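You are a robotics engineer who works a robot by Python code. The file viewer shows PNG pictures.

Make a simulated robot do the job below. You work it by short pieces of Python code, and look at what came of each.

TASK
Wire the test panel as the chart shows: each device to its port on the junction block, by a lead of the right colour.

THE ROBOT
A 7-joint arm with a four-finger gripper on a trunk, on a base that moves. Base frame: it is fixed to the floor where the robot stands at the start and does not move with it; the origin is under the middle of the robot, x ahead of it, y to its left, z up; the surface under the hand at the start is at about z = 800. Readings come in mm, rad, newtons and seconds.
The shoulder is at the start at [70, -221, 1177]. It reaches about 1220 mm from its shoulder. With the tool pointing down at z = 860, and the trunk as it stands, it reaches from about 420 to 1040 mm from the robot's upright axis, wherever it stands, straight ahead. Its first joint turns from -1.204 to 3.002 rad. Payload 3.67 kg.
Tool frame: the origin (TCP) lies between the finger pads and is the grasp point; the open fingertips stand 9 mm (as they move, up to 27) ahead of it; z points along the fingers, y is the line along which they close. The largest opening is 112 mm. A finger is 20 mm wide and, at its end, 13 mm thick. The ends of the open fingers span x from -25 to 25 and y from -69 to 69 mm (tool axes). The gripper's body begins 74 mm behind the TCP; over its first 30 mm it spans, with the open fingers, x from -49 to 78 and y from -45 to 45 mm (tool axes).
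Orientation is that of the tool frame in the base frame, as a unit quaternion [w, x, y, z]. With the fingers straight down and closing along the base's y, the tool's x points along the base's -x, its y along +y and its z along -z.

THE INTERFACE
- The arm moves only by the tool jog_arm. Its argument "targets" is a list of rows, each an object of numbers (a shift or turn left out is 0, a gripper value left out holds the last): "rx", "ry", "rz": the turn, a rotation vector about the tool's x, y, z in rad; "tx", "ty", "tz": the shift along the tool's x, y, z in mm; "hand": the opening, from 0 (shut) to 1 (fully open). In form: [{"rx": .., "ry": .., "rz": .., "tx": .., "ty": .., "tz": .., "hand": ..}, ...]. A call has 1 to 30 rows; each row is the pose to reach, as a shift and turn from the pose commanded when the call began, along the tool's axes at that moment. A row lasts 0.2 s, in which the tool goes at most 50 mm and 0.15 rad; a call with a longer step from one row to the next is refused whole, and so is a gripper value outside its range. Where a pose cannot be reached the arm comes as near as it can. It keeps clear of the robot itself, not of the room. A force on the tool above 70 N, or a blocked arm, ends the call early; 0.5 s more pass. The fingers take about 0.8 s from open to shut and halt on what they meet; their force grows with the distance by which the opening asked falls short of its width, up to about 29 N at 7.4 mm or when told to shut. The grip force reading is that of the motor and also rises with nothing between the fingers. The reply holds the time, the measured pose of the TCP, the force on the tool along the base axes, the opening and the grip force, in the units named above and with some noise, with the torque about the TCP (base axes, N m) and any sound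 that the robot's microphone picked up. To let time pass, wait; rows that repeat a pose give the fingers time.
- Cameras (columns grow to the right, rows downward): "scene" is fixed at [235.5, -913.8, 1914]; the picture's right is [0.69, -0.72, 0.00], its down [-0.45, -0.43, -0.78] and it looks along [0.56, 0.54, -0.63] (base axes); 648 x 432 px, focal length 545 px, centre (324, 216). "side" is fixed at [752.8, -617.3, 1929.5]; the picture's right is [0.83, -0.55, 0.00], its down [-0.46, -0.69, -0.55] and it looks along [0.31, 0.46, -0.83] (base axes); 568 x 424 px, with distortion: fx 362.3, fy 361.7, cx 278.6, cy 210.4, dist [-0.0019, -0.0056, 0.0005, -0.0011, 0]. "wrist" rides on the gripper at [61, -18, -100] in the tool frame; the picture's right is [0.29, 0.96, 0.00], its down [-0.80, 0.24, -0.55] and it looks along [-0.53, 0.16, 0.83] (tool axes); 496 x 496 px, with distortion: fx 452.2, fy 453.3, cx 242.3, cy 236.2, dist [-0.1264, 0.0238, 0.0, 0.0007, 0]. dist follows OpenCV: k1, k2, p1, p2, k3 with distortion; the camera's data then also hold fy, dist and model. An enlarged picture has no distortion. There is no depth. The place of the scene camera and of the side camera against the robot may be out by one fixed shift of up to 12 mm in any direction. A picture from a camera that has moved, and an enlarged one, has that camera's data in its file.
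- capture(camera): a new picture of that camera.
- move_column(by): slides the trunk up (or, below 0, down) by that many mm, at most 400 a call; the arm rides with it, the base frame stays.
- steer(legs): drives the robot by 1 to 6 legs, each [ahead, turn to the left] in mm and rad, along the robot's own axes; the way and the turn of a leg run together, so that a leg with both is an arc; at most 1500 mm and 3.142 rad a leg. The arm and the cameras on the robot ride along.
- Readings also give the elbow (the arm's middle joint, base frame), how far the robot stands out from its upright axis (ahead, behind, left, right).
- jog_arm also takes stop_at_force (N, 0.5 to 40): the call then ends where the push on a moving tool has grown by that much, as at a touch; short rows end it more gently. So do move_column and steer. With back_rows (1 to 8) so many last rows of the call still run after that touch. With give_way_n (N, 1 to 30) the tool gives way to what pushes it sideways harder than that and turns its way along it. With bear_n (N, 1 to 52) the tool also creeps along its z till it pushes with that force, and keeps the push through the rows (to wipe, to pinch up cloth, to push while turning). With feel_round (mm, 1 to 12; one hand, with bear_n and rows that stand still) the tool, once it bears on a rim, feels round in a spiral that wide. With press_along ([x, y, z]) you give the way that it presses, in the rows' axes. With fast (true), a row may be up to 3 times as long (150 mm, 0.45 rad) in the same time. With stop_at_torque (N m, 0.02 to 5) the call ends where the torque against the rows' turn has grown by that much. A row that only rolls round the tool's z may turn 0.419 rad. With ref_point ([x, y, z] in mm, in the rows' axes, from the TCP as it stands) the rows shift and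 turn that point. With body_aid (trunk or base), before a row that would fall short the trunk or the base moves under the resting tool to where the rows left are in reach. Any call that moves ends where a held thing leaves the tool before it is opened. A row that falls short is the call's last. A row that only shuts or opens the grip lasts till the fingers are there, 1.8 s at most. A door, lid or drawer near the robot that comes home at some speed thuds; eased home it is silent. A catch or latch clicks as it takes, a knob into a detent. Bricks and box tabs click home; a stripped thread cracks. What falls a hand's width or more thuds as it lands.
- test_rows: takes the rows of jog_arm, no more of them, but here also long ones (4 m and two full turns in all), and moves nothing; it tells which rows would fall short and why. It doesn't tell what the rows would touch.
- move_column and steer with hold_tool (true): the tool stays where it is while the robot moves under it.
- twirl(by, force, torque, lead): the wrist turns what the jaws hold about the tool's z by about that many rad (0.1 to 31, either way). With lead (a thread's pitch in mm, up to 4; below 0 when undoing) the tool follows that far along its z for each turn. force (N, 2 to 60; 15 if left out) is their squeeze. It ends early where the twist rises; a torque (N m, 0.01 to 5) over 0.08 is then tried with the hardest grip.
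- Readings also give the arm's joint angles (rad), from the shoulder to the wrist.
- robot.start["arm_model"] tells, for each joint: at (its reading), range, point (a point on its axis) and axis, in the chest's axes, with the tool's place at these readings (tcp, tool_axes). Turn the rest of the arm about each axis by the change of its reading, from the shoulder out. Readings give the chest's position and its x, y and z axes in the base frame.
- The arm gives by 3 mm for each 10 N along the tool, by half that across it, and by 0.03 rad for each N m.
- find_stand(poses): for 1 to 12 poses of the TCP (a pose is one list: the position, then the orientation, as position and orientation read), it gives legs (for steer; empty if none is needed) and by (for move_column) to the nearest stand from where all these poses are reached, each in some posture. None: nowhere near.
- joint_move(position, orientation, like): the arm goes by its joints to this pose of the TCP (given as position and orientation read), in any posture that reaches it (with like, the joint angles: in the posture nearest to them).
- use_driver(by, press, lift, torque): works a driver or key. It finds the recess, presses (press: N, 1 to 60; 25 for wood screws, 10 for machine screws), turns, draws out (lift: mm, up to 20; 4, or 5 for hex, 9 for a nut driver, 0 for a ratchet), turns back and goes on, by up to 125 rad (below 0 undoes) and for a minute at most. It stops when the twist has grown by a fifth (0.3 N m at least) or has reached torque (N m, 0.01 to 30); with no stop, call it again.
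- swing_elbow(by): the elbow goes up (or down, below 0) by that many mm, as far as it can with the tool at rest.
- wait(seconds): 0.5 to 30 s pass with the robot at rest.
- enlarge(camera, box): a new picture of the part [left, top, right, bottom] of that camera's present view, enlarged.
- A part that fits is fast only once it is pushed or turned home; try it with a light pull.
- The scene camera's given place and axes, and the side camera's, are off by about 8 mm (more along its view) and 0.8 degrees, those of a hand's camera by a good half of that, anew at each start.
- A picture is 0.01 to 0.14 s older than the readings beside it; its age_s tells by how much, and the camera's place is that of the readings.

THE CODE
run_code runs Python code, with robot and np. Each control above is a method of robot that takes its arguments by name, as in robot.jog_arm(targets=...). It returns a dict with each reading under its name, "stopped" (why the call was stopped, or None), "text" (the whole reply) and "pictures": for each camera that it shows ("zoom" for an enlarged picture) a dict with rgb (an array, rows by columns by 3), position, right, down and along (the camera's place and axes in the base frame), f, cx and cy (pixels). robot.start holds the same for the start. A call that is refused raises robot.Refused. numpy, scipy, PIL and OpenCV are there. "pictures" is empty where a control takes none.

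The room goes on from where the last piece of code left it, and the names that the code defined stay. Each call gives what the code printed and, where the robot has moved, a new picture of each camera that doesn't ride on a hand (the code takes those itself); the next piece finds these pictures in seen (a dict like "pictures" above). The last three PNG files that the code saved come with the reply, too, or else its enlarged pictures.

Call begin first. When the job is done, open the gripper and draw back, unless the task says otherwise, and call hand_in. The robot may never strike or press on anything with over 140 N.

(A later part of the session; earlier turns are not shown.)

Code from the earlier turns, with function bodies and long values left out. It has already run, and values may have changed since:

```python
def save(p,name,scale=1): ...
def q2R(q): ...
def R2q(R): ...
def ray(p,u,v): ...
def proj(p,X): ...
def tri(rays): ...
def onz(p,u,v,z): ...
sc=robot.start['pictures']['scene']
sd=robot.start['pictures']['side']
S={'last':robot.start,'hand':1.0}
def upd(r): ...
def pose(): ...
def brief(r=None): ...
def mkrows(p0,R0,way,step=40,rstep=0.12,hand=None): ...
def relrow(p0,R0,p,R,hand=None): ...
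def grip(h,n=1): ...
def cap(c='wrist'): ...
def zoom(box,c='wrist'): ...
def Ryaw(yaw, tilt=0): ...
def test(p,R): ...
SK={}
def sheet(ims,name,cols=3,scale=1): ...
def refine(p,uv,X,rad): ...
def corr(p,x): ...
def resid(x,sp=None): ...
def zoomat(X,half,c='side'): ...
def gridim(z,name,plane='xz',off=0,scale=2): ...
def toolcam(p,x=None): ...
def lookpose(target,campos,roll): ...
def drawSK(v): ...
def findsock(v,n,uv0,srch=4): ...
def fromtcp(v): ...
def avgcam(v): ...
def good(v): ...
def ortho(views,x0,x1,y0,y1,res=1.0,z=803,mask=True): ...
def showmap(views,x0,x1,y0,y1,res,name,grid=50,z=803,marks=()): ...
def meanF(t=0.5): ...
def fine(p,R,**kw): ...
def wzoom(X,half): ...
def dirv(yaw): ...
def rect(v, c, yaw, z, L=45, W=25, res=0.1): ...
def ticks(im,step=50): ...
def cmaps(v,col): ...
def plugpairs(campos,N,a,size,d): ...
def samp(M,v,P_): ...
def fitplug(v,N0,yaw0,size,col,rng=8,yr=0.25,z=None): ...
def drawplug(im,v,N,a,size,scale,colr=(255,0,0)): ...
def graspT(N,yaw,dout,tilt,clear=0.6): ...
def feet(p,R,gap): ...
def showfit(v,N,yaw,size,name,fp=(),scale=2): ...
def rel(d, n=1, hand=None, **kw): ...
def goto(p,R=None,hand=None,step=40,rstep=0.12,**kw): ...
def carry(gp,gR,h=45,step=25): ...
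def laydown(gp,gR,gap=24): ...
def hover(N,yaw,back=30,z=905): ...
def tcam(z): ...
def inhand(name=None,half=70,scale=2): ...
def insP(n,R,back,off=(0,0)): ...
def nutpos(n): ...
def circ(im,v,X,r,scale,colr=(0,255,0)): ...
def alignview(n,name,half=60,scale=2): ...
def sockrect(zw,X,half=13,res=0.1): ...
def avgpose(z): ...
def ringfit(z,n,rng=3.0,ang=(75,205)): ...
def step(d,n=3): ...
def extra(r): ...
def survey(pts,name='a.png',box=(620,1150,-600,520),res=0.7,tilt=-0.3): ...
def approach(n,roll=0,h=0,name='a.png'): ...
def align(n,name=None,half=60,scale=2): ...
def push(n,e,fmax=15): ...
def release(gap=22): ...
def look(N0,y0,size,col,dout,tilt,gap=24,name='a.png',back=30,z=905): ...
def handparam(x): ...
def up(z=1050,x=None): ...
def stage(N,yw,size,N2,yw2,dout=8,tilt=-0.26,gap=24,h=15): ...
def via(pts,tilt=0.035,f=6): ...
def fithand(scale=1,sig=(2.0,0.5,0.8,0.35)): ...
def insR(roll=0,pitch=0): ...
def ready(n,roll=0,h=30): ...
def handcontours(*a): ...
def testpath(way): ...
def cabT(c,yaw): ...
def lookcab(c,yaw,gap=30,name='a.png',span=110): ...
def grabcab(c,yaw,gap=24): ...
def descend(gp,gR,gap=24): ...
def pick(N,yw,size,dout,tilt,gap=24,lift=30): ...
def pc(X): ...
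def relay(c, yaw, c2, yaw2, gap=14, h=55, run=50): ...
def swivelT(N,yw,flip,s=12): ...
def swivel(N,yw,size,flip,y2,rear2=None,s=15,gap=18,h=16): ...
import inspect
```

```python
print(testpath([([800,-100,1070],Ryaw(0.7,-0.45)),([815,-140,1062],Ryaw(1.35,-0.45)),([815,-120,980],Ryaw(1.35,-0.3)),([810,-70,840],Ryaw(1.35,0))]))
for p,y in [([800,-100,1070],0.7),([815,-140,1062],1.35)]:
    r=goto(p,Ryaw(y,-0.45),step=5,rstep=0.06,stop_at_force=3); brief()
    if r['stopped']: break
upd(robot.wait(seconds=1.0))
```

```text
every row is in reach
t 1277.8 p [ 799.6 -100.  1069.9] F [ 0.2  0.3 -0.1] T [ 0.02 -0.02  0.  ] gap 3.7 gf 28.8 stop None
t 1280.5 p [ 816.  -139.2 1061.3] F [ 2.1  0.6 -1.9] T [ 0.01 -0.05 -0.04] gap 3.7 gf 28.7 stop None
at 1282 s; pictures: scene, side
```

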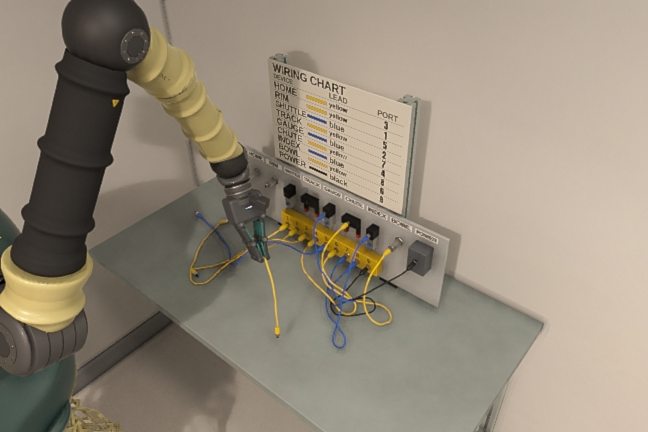

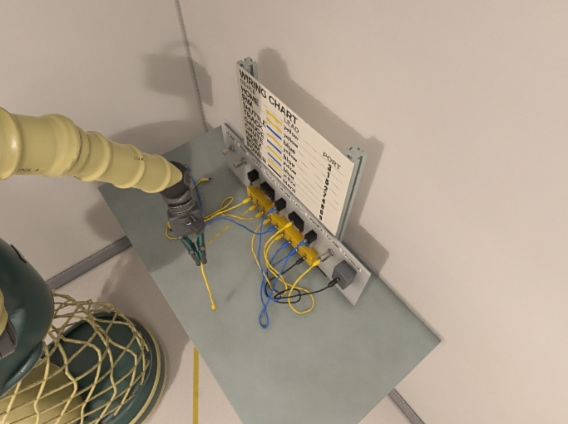

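```python
print(tri([ray(sc,278,336),ray(sd,214,309)]))
pts=[([812,-135,1045],-0.45),([812,-105,1020],-0.40),([810,-70,985],-0.3),([808,-35,935],-0.15),([806,-12,880],0),([805,-5,845],0)]
print(testpath([(p,Ryaw(1.4,t)) for p,t in pts]))
for p,t in pts[:3]:
    r=goto(p,Ryaw(1.4,t),step=5,rstep=0.06,stop_at_force=3); brief()
    if r['stopped']: break
```

```text
(array([ 792.19, -207.86,  815.14]), [8.975381597698892, 8.975381597698895])
every row is in reach
t 1283.9 p [ 808.5 -135.  1045.9] F [ 0.4  0.4 -1.3] T [ 0.01 -0.04  0.01] gap 3.7 gf 29.2 stop None
t 1286.1 p [ 813.  -105.9 1019.9] F [-0.1  0.5 -0.8] T [ 0.    0.   -0.02] gap 3.7 gf 28.8 stop None
t 1288.7 p [810.7 -67.9 984. ] F [ 1.4  0.  -0.8] T [0.05 0.01 0.  ] gap 3.7 gf 28.9 stop None
at 1289 s; pictures: scene, side
```

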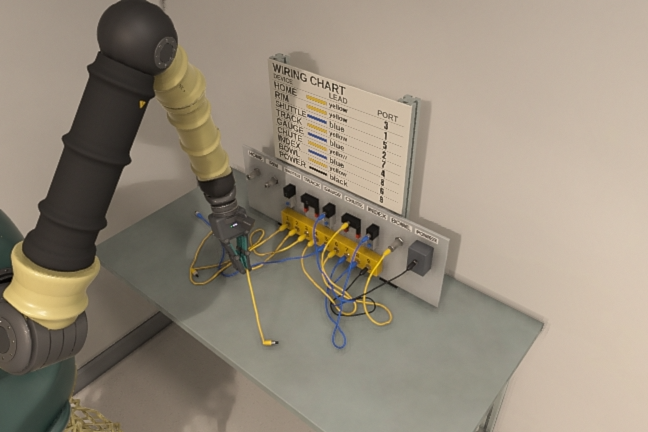

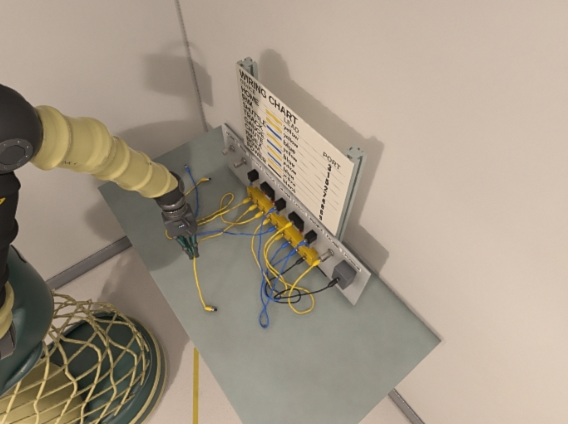

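```python
print(onz(sc,264,343,805),onz(sd,205,308,805),onz(sc,278,343,805),onz(sd,216,309,805))
for p,t,y in [([790,-25,940],-0.15,1.5),([775,10,890],0,1.6),([765,30,845],0,1.65)]:
    print(test(p,Ryaw(y,t)))
```

```text
[ 760.67 -201.53  805.  ] [ 766.38 -176.95  805.  ] [ 785.08 -227.03  805.  ] [ 793.77 -199.01  805.  ]
every row is in reach
every row is in reach
every row is in reach
at 1289 s; pictures: scene, side
```

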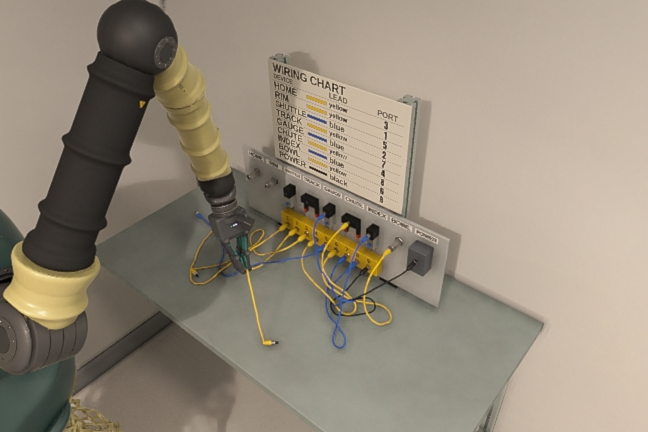

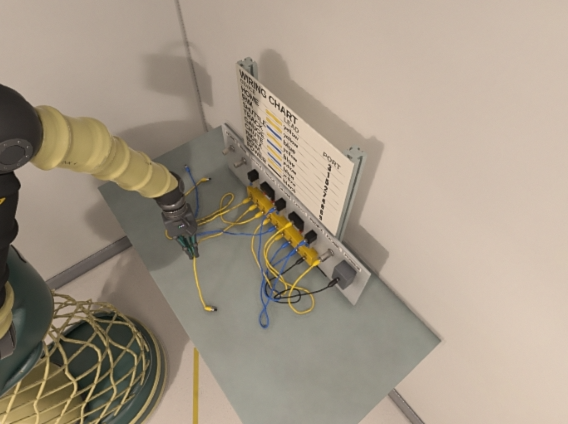

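```python
for p,t,y in [([790,-22,940],-0.15,1.45),([772,18,890],0,1.5),([760,42,845],0,1.55)]:
    r=goto(p,Ryaw(y,t),step=5,rstep=0.06,stop_at_force=3); brief()
    if r['stopped']: break
z=zoomat([790,-60,805],70,'side'); save(z,'a.png')
```

```text
t 1291.9 p [790.3 -24.8 939.2] F [-0.1  0.1  0.3] T [-0.03  0.02  0.01] gap 3.7 gf 28.9 stop None
t 1295.2 p [771.3  19.6 891.6] F [ 0.2  0.2 -0.6] T [ 0.01 -0.01 -0.02] gap 3.7 gf 29.2 stop None
t 1297.9 p [759.8  41.6 844. ] F [ 0.3  0.4 -0.5] T [-0.04 -0.02  0.03] gap 3.7 gf 28.8 stop None
at 1298 s; pictures: scene, side, a.png
```

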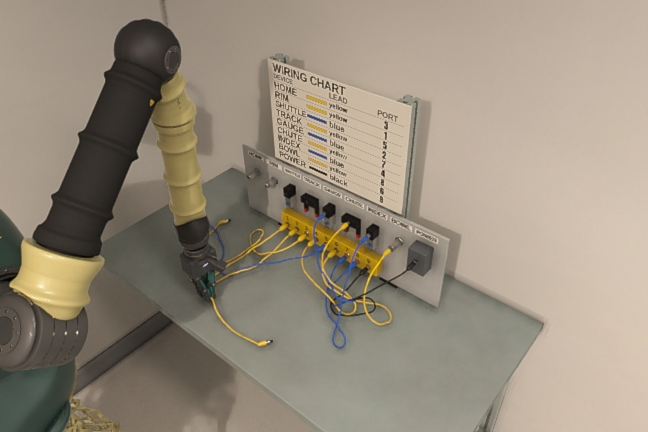

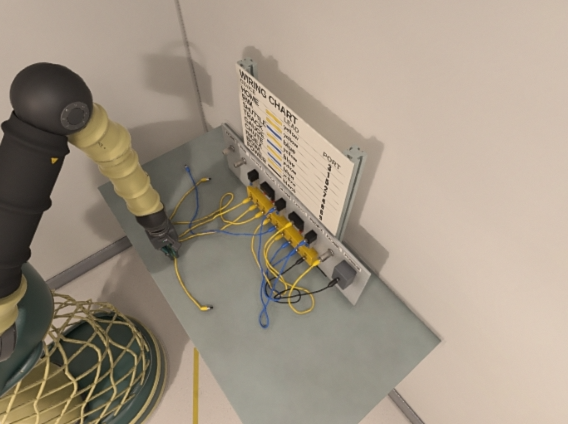

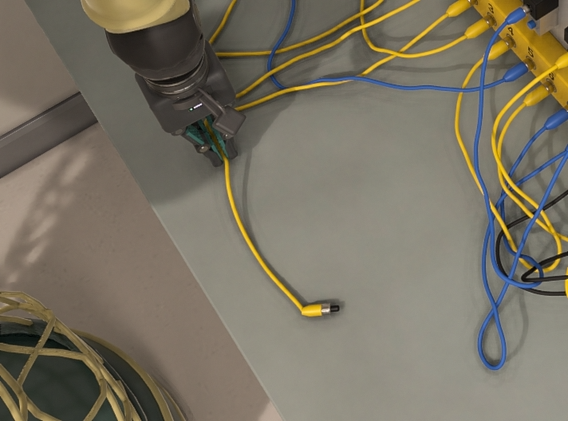

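```python
r=goto([762,72,838],Ryaw(1.55,0),step=4,rstep=0.06,stop_at_force=3); brief()
z=zoomat([790,-60,805],70,'side'); save(z,'a.png')
```

```text
t 1300.0 p [762.8  72.2 838.8] F [-0.8  0.1 -0.4] T [-0.02  0.02 -0.02] gap 3.7 gf 29.1 stop None
at 1300 s; pictures: scene, side, a.png
```

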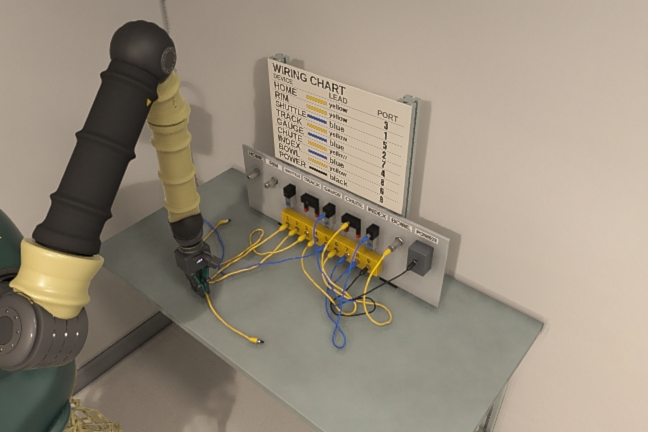

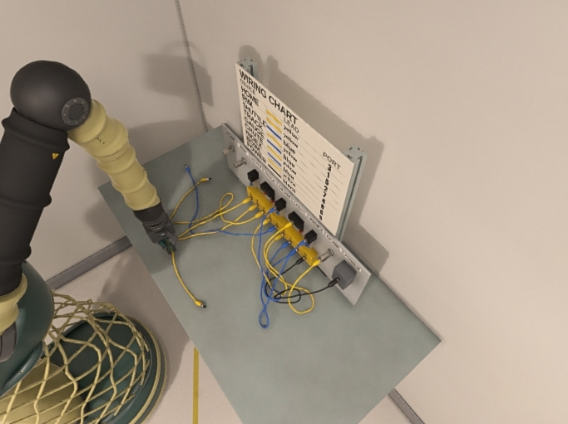

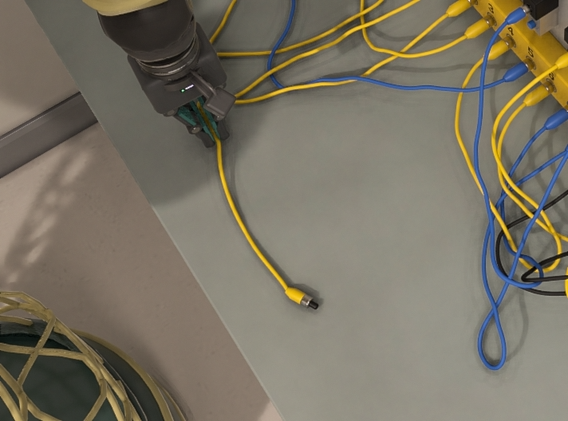

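```python
r=goto([782,66,832],Ryaw(0.9,0),step=4,rstep=0.06,stop_at_force=3); brief()
grip(16/112,3); brief()
z1=zoomat([790,-60,805],70,'side')
rel([0,0,60],8); brief()
z2=zoomat([790,-60,805],70,'side'); sheet([z1,z2],'a.png',2)
```

```text
t 1302.8 p [782.2  66.  830.8] F [ 0.1 -0.8  0.7] T [0.01 0.02 0.01] gap 3.7 gf 29.0 stop None
t 1303.7 p [781.6  65.1 831.1] F [ 0.1 -0.3  0. ] T [ 0.   -0.03 -0.01] gap 16.3 gf 0.0 stop None
t 1305.7 p [782.3  65.4 890.8] F [-0.8 -0.6  0.3] T [ 0.05 -0.02  0.01] gap 16.3 gf 0.1 stop None
at 1306 s; pictures: scene, side, a.png
```

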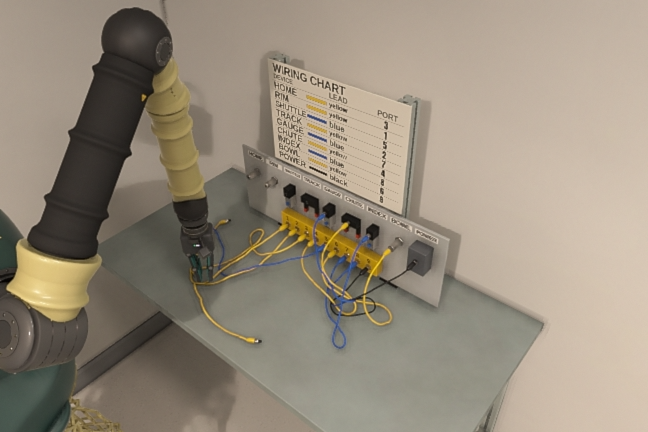

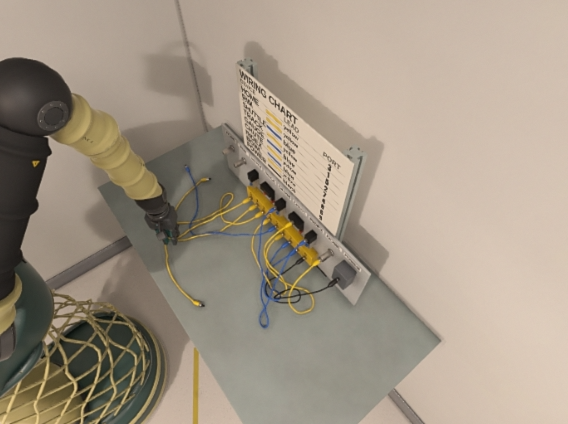

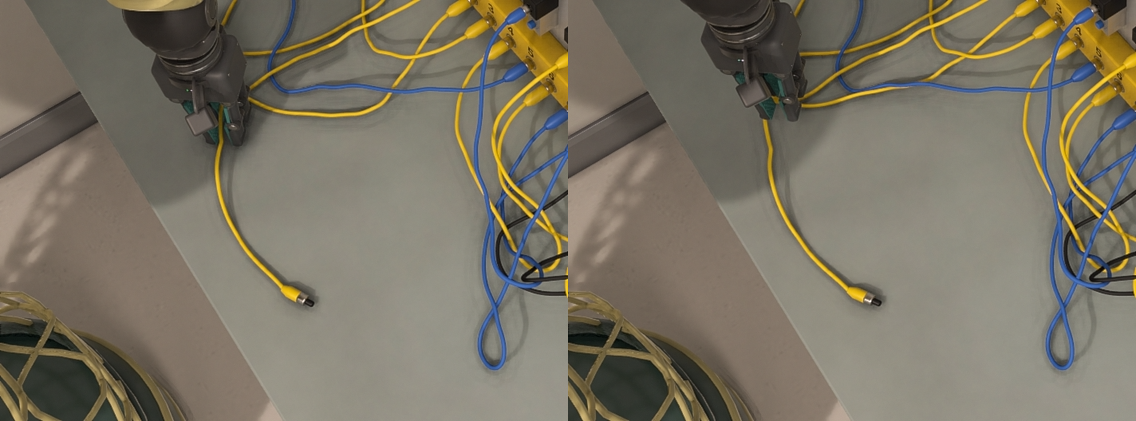

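```python
rel([0,0,70],4); brief()
zz=dict(z2); 
a=onz(z2,301,299,805); b=onz(z2,283,292,805); print(a,b,np.arctan2(*(a-b)[[1,0]]))
```

```text
t 1307.2 p [782.   64.8 961.8] F [ 0.4  0.3 -0.7] T [ 0.01 -0.03 -0.03] gap 16.3 gf 0.1 stop None
[ 758.87 -158.35  805.  ] [ 746.4  -140.94  805.  ] -0.9491232711674057
at 1307 s; pictures: scene, side
```

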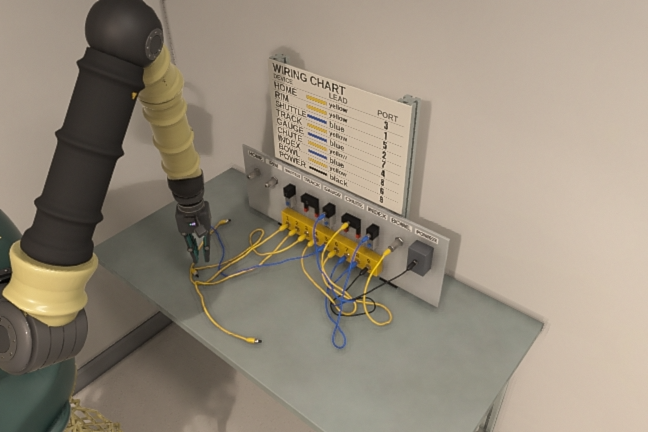

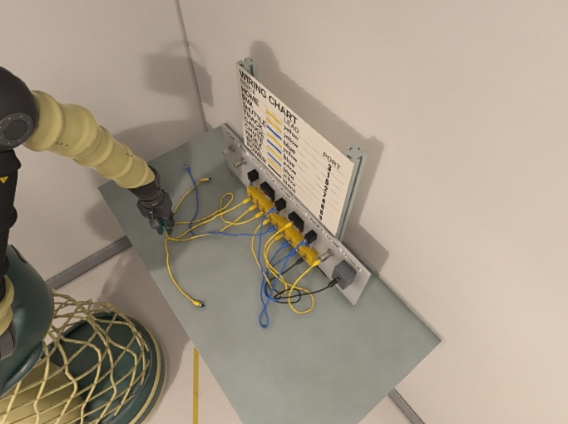

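```python
print(test([735,-135,905],Ryaw(-0.95,0)))
goto([745,-100,960],Ryaw(-0.95,0),hand=70/112)
N,yw=look([757,-167],-0.95,'S','y',10,0.02,24,back=45)
```

```text
every row is in reach
Traceback (most recent call last):
  File "code119", line 3, in <module>
    N,yw=look([757,-167],-0.95,'S','y',10,0.02,24,back=45)
         ~~~~^^^^^^^^^^^^^^^^^^^^^^^^^^^^^^^^^^^^^^^^^^^^^
  File "code33", line 48, in look
    v=hover(np.array(N0,float),y0,back,z); N0=np.array([N0[0],N0[1],807.])
  File "code25", line 11, in hover
    pp=N-dirv(yaw)*back; pp[2]=z
       ~^~~~~~~~~~~~~~~
ValueError: operands could not be broadcast together with shapes (2,) (3,)
at 1311 s; pictures: scene, side
```

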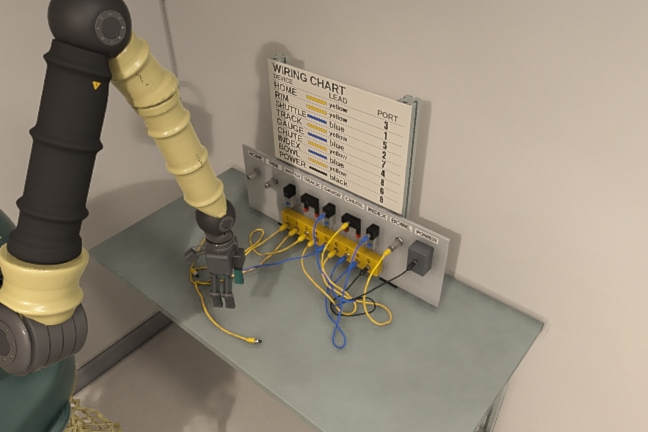

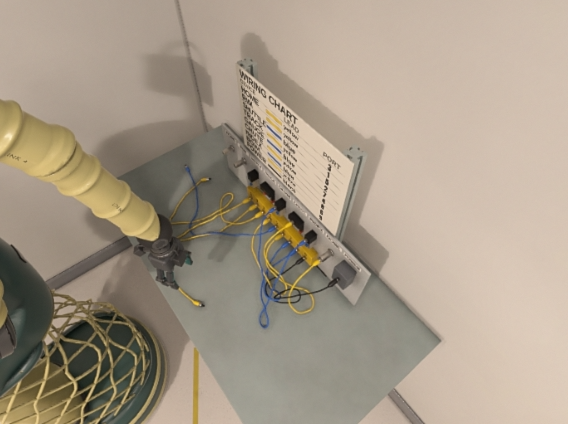

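```python
N,yw=look([757,-167,807],-0.95,'S','y',10,0.02,24,back=45)
```

```text
plug [ 759.88 -169.78  806.2 ] -0.971 q 0.74 [2.58, 0.115, -0.201, 2.478, 0.106, -0.093, 0.833]
at 1313 s; pictures: scene, side, a.png
```

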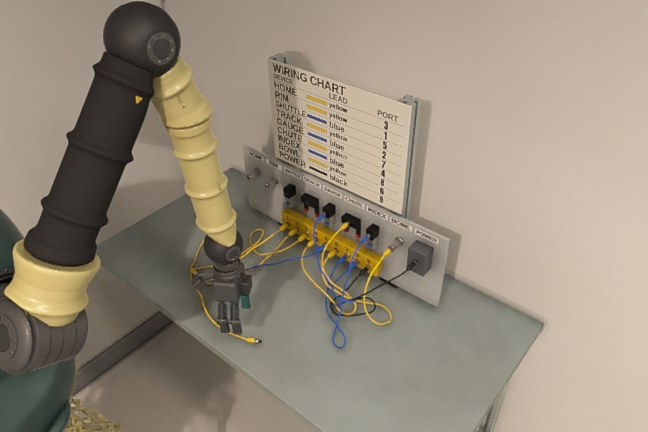

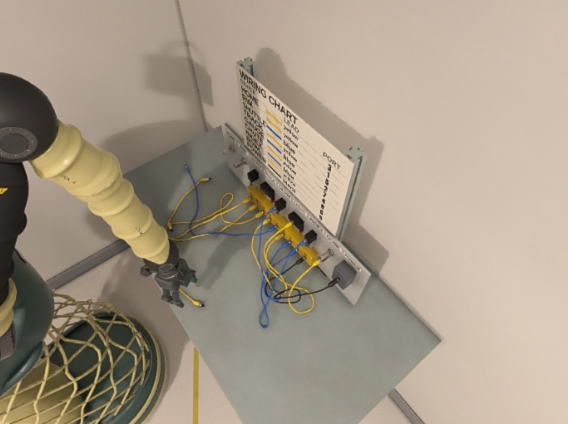

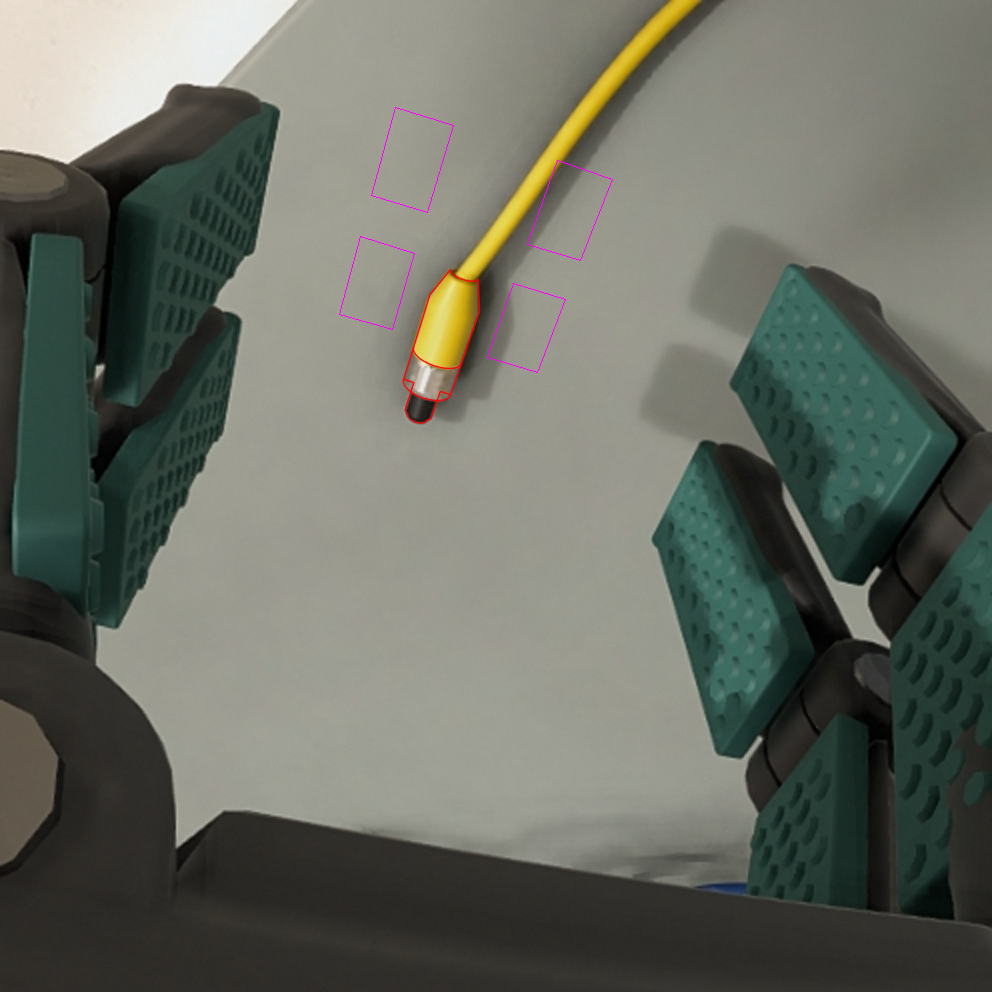

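```python
print(SK['TRACK'],SK['SHUTTLE'],SK['RIM'],SK['HOME'])
if pick(N,yw,'S',10,0.02,gap=34,lift=50):
    if via([([790,-110,960],-0.6),([880,-40,1010],-0.15),([960,-20,1010],0.0)],tilt=0.02):
        e=ready('TRACK',0,0); print(e)
```

```text
[1104.11  -11.17  975.16] [1091.46   63.19  975.16] [1078.8   137.55  975.16] [1074.13  212.4   975.16]
down: off [-0.78  0.35 -0.8 ] F [0.4, -0.5, 0.9] touch
t 1317.4 p [ 738.5 -139.8  827.1] F [1.2 0.7 0.8] T [ 0.   -0.01  0.03] gap 11.5 gf 29.1 stop None
t 1319.1 p [ 740.5 -139.2  878. ] F [ 0.3  0.4 -0.2] T [ 0.   -0.02  0.  ] gap 11.5 gf 29.0 stop None
t 1333.2 p [ 958.3  -19.8 1011.2] F [-0.4  0.7  0.2] T [-0.02 -0.02  0.06] gap 11.5 gf 29.0 stop None
F [-0.08  0.    0.12] [-15.73   1.05   0.17] [2.424, 0.159, 0.061, 1.689, -0.244, -0.733, 0.279]
in hand [-0.35 -0.34  0.21  0.04] [-35.48  -0.45  22.03] [-99.98  -0.61   2.11] -2.46
socket vs model [-0.    0.31  1.1 ] nose->socket [6.7  0.6  0.72] q 2.62
[6.7  0.6  0.72]
at 1340 s; pictures: scene, side, a.png
```

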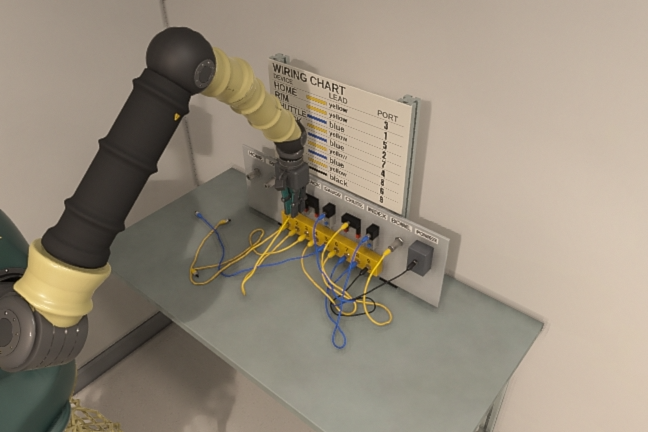

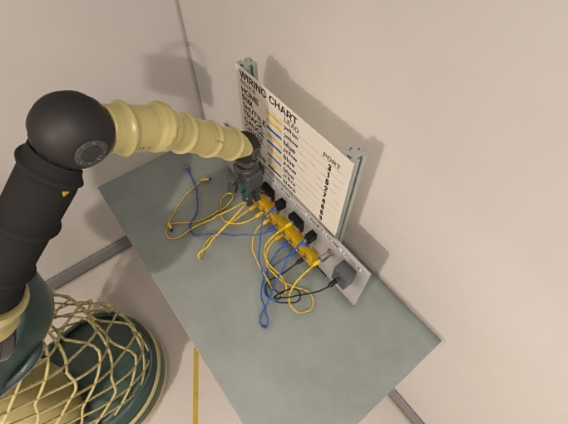

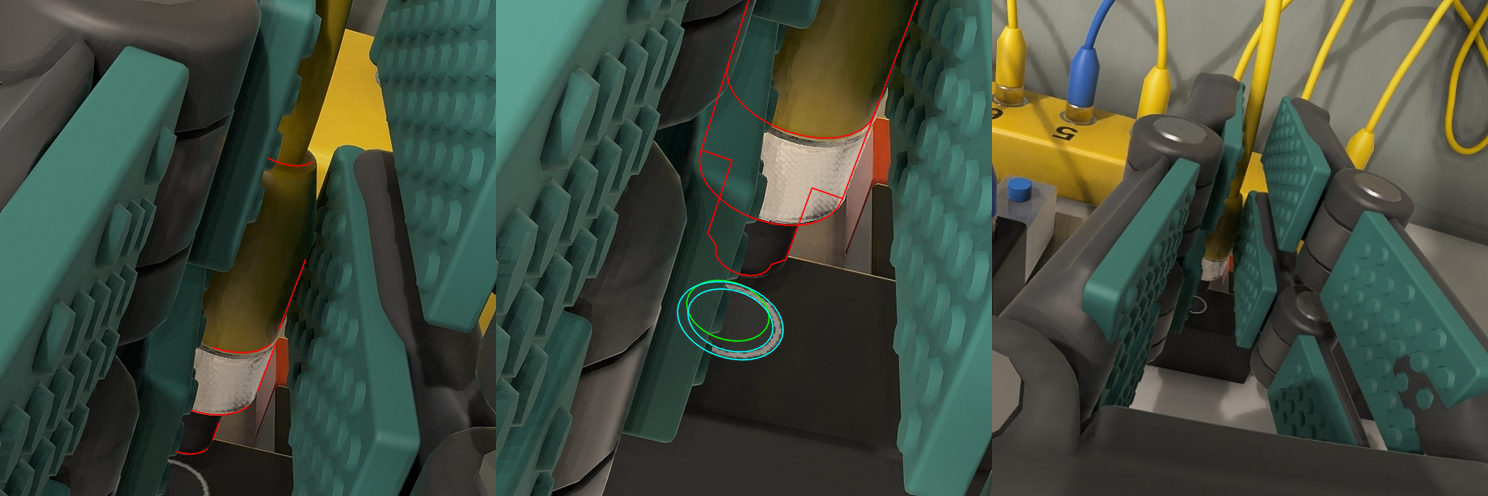

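```python
ok,ims=push('TRACK',e); sheet(ims,'b.png',3)
if ok: release(20)
```

```text
socket vs model [0.   1.7  0.91] nose->socket [3.2  0.08 0.06] q 2.61
-10.0:-0/-1/0 | -9.8:-1/-2/-1 | -7.9:-2/-2/-2 | -7.8:-3/-3/-1 | -6.9:-5/-1/-1 | -6.1:-7/-2/-1 | -5.6:-9/-1/1 | -1.8:-10/-2/0 | -1.8:-9/-1/-2 snap | -0.6:-9/-1/-2 | -0.3:-13/-2/0
pull -0.3:-12/-2/0 | -0.4:-7/-2/-0 | -0.4:-4/-2/0 | -0.4:3/-0/0 | -0.4:3/-0/-0 | 0.0:5/1/0
held True [0.91 1.74 0.76]
t 1358.7 p [1024.3  -16.2 1055. ] F [-0.8  0.5 -1. ] T [-0.01  0.    0.01] gap 19.6 gf 0.1 stop None
at 1359 s; pictures: scene, side, b.png
```

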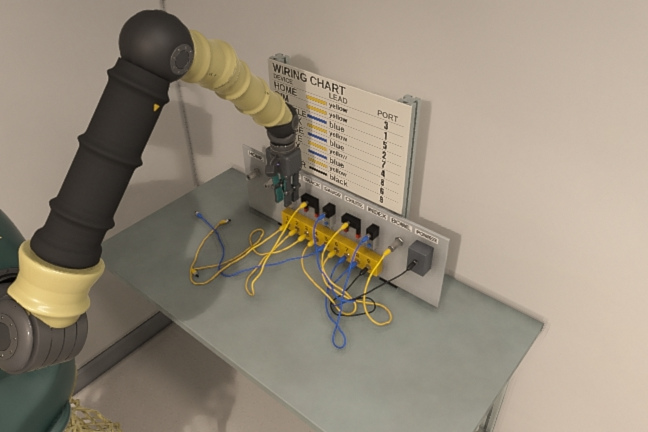

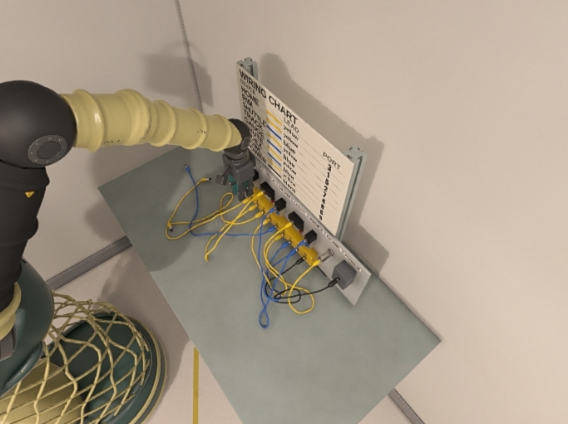

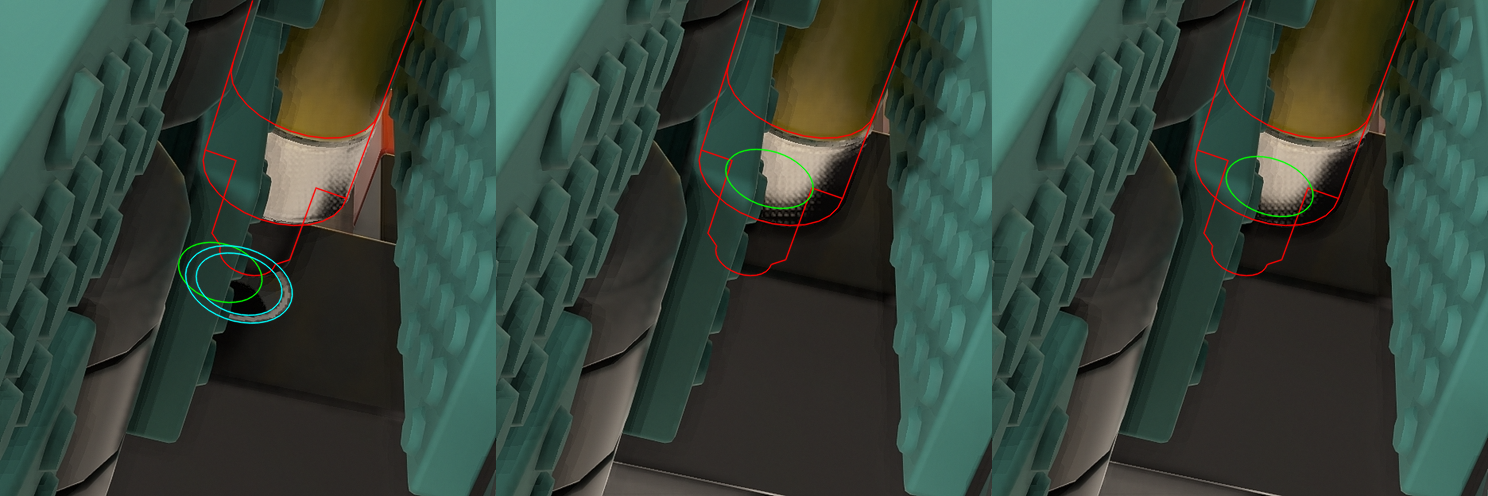

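```python
goto([920,0,1090],Ryaw(0,0),hand=1)
vs=survey([[790,60,1140],[820,260,1140]],'a.png',(660,1100,-120,500),0.6,-0.32)
```

```text
at 1364 s; pictures: scene, side, a.png
```

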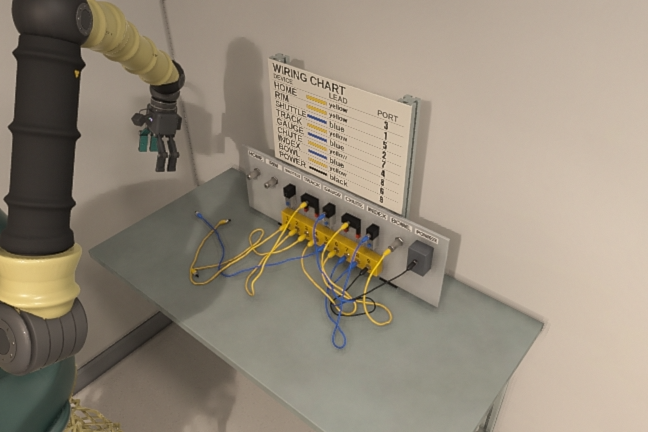

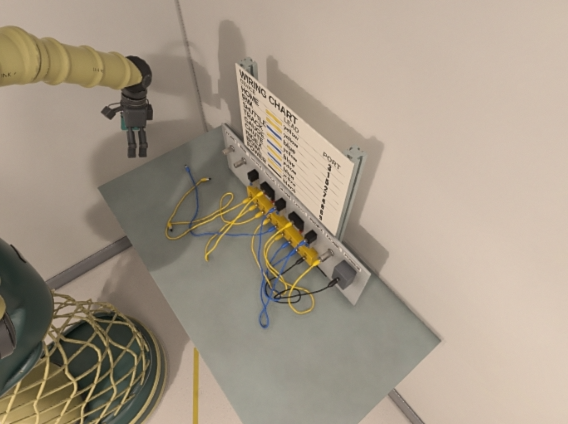

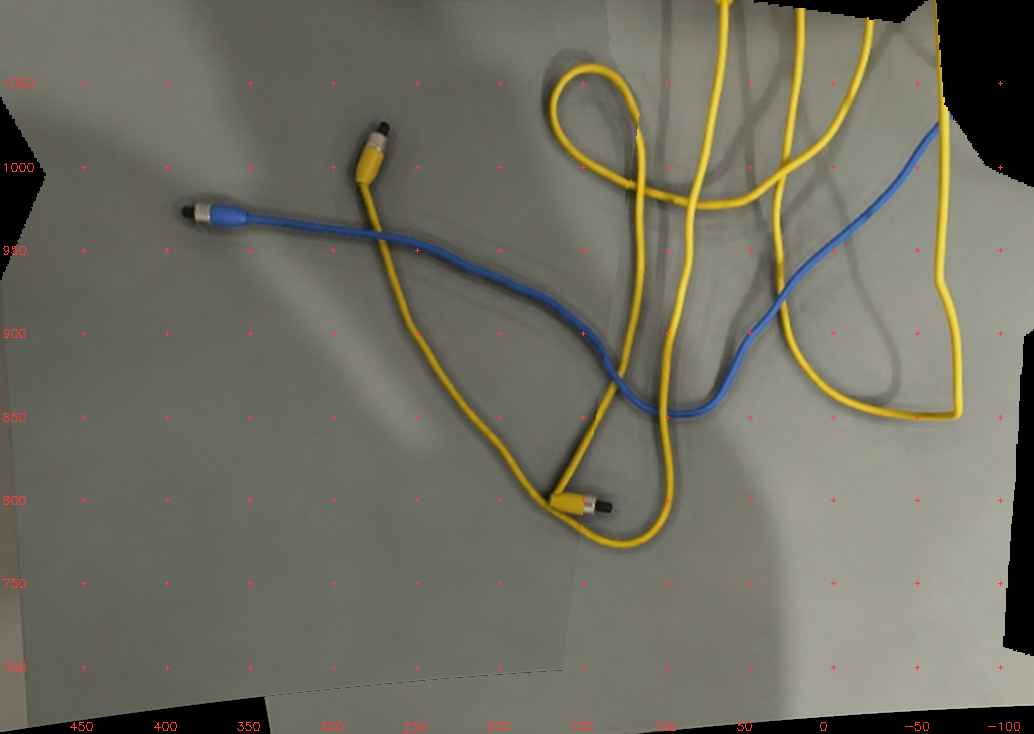

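```python
print(S['last']['joint angles'],S['last'].get('elbow'))
gp,gR=graspT(np.array([972,383,806.]),1.5,10,0.02); print(gp)
print(testpath([([900,300,1050],Ryaw(0.7,0)),([968,338,960],Ryaw(1.5,0)),([968,338,905],Ryaw(1.5,0)),(gp,gR),(gp+[0,0,50],gR),([930,250,960],Ryaw(0.9,0.02)),([930,120,1010],Ryaw(0.3,0.02)),([960,55,1010],Ryaw(0,0.02))]))
```

```text
[2.679, -0.12, 0.377, 1.785, 0.19, -1.114, 0.719] [576.9, 4.8, 1630.4]
[969.49 347.55 828.09]
every row is in reach
at 1364 s; pictures: scene, side
```

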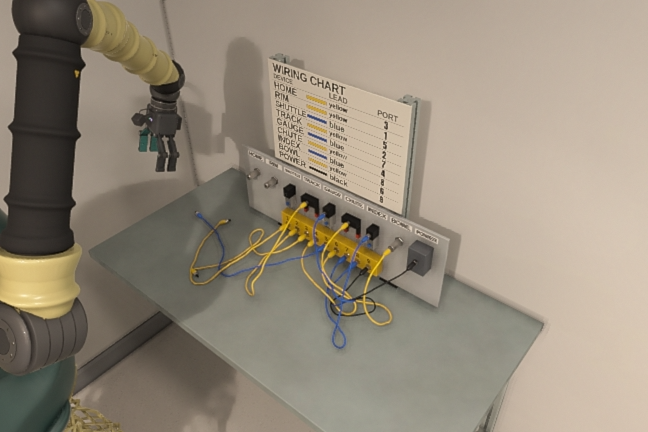

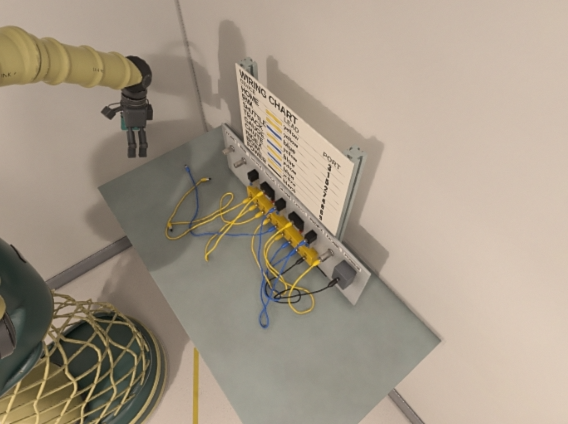

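```python
goto([900,300,1050],Ryaw(0.7,0),hand=70/112,stop_at_force=None) if False else goto([900,300,1050],Ryaw(0.7,0),hand=70/112)
goto([965,338,970],Ryaw(1.5,0)); brief()
N,yw=look([972,383,807],1.5,'S','b',10,0.02,24,back=45)
```

```text
t 1367.9 p [966.1 338.5 972.7] F [ 0.2 -0.6  0. ] T [0.   0.03 0.  ] gap 69.9 gf 0.2 stop None
plug [972.41 380.81 806.2 ] 1.456 q 0.81 [2.157, -0.094, 0.527, 1.494, -0.546, -0.787, -0.489]
at 1370 s; pictures: scene, side, a.png
```

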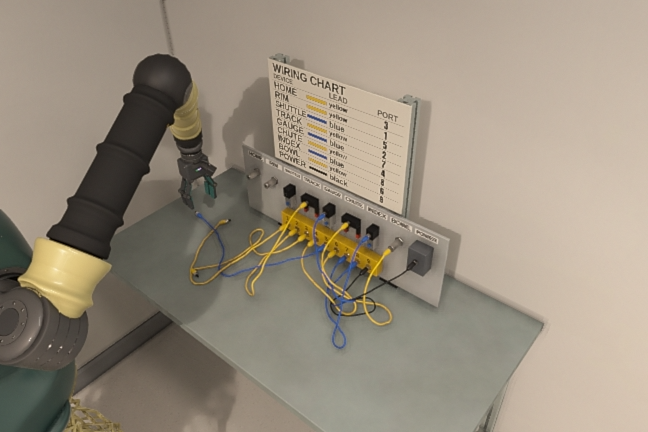

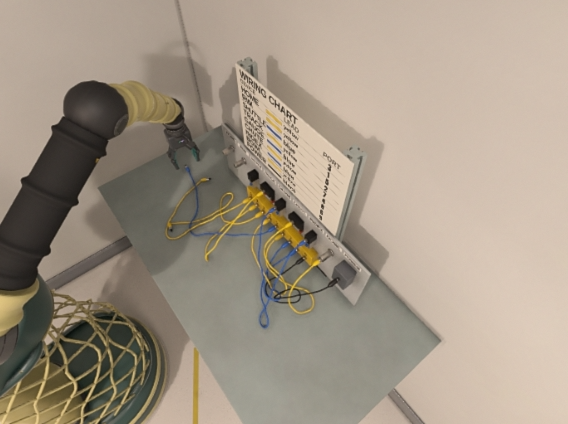

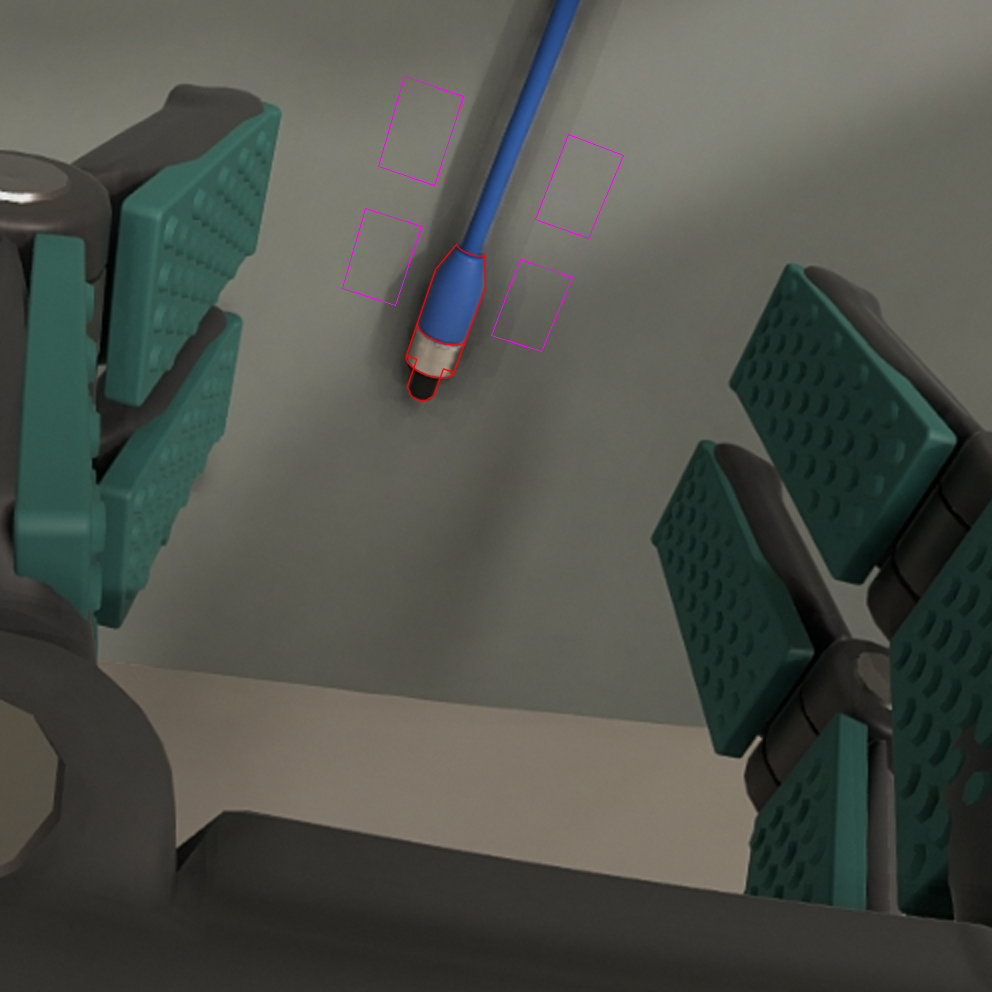

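```python
if pick(N,yw,'S',10,0.02,gap=24,lift=40):
    if via([([945,260,950],0.9),([940,140,1010],0.3),([965,55,1010],0.0)],tilt=0.02):
        e=ready('SHUTTLE',0,0); print(e)
```

```text
down: off [-0.61 -0.93 -0.09] F [-0.9, 0.6, 1.2] touch
t 1374.0 p [967.8 344.5 828. ] F [-0.3 -0.2 -0.3] T [-0.01  0.   -0.01] gap 11.5 gf 28.6 stop None
t 1375.4 p [968.1 345.7 868.5] F [-0.3  0.2 -0.2] T [ 0.01 -0.03 -0.05] gap 11.5 gf 28.6 stop None
t 1390.8 p [ 964.5   54.  1010.6] F [-0.2  0.   1.1] T [ 0.   -0.03  0.  ] gap 11.5 gf 28.7 stop None
F [0.06 0.18 0.05] [-14.85  -0.67   0.32] [2.416, 0.042, 0.091, 1.684, -0.138, -0.719, 0.297]
in hand [ 0.72 -0.28 -0.45  0.03] [-36.81  -0.07  22.05] [-99.97   1.29   2.08] -2.9
socket vs model [ 0.    0.79 -0.69] nose->socket [ 5.67  1.29 -0.78] q 2.58
[ 5.67  1.29 -0.78]
at 1396 s; pictures: scene, side, a.png
```

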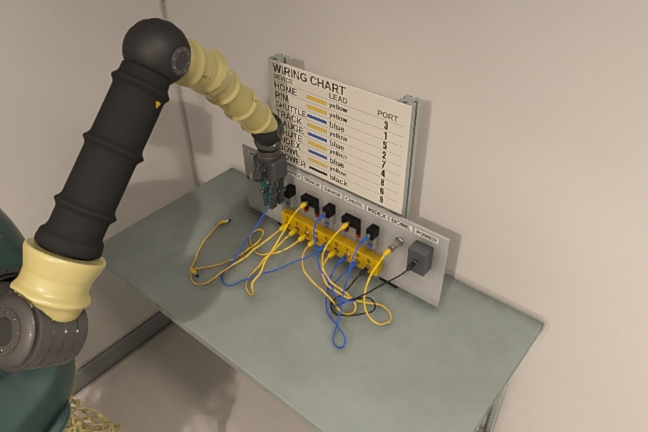

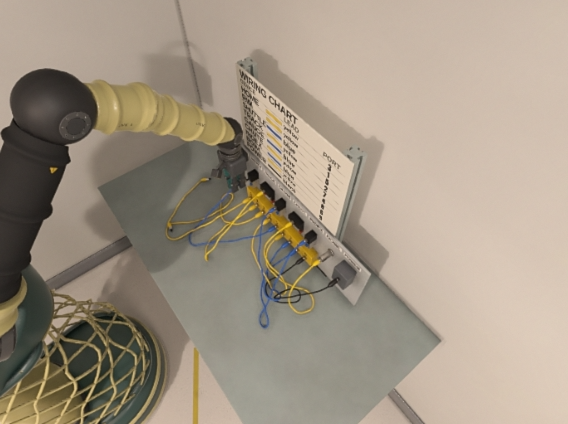

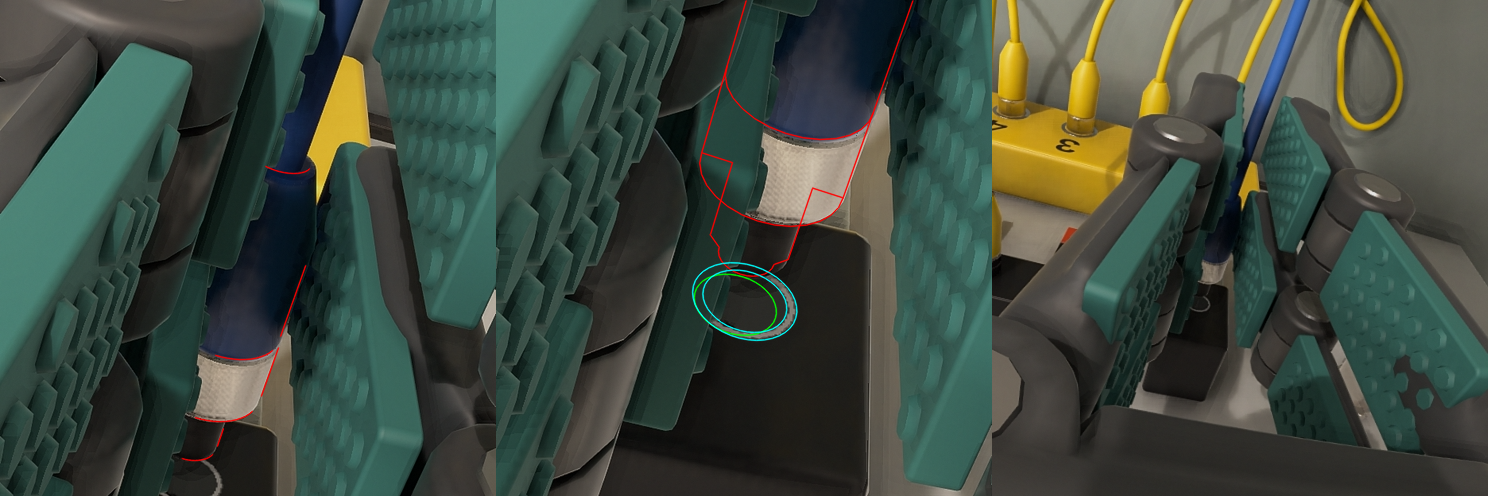

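```python
ok,ims=push('SHUTTLE',e); sheet(ims,'b.png',3)
if ok:
    release(20)
    goto([920,60,1090],Ryaw(0,0),hand=1)
    vs=survey([[790,60,1140],[820,260,1140]],'a.png',(660,1100,-120,500),0.6,-0.32)
```

```text
socket vs model [-0.    0.54 -0.15] nose->socket [ 3.65 -0.86 -0.09] q 2.62
-9.3:0/0/-0 | -8.2:-1/-2/-0 | -8.4:-2/-1/1 | -6.3:-4/-1/1 | -5.9:-6/-1/1 | -5.6:-7/-3/1 | -4.5:-9/-2/0 | -1.7:-10/-1/0 | -1.5:-9/-2/0 snap | 0.3:-9/-0/-0 | 0.4:-14/-0/1
pull 0.5:-11/-1/0 | 0.4:-8/-1/0 | 0.4:-4/-2/-0 | 0.4:3/-1/-1 | 0.6:6/1/-1
held True [1.08 1.77 0.11]
t 1414.1 p [1011.6   58.7 1052.7] F [-0.1  0.4  0.5] T [ 0.   -0.05  0.  ] gap 19.6 gf 0.1 stop None
at 1420 s; pictures: scene, side, b.png, a.png
```

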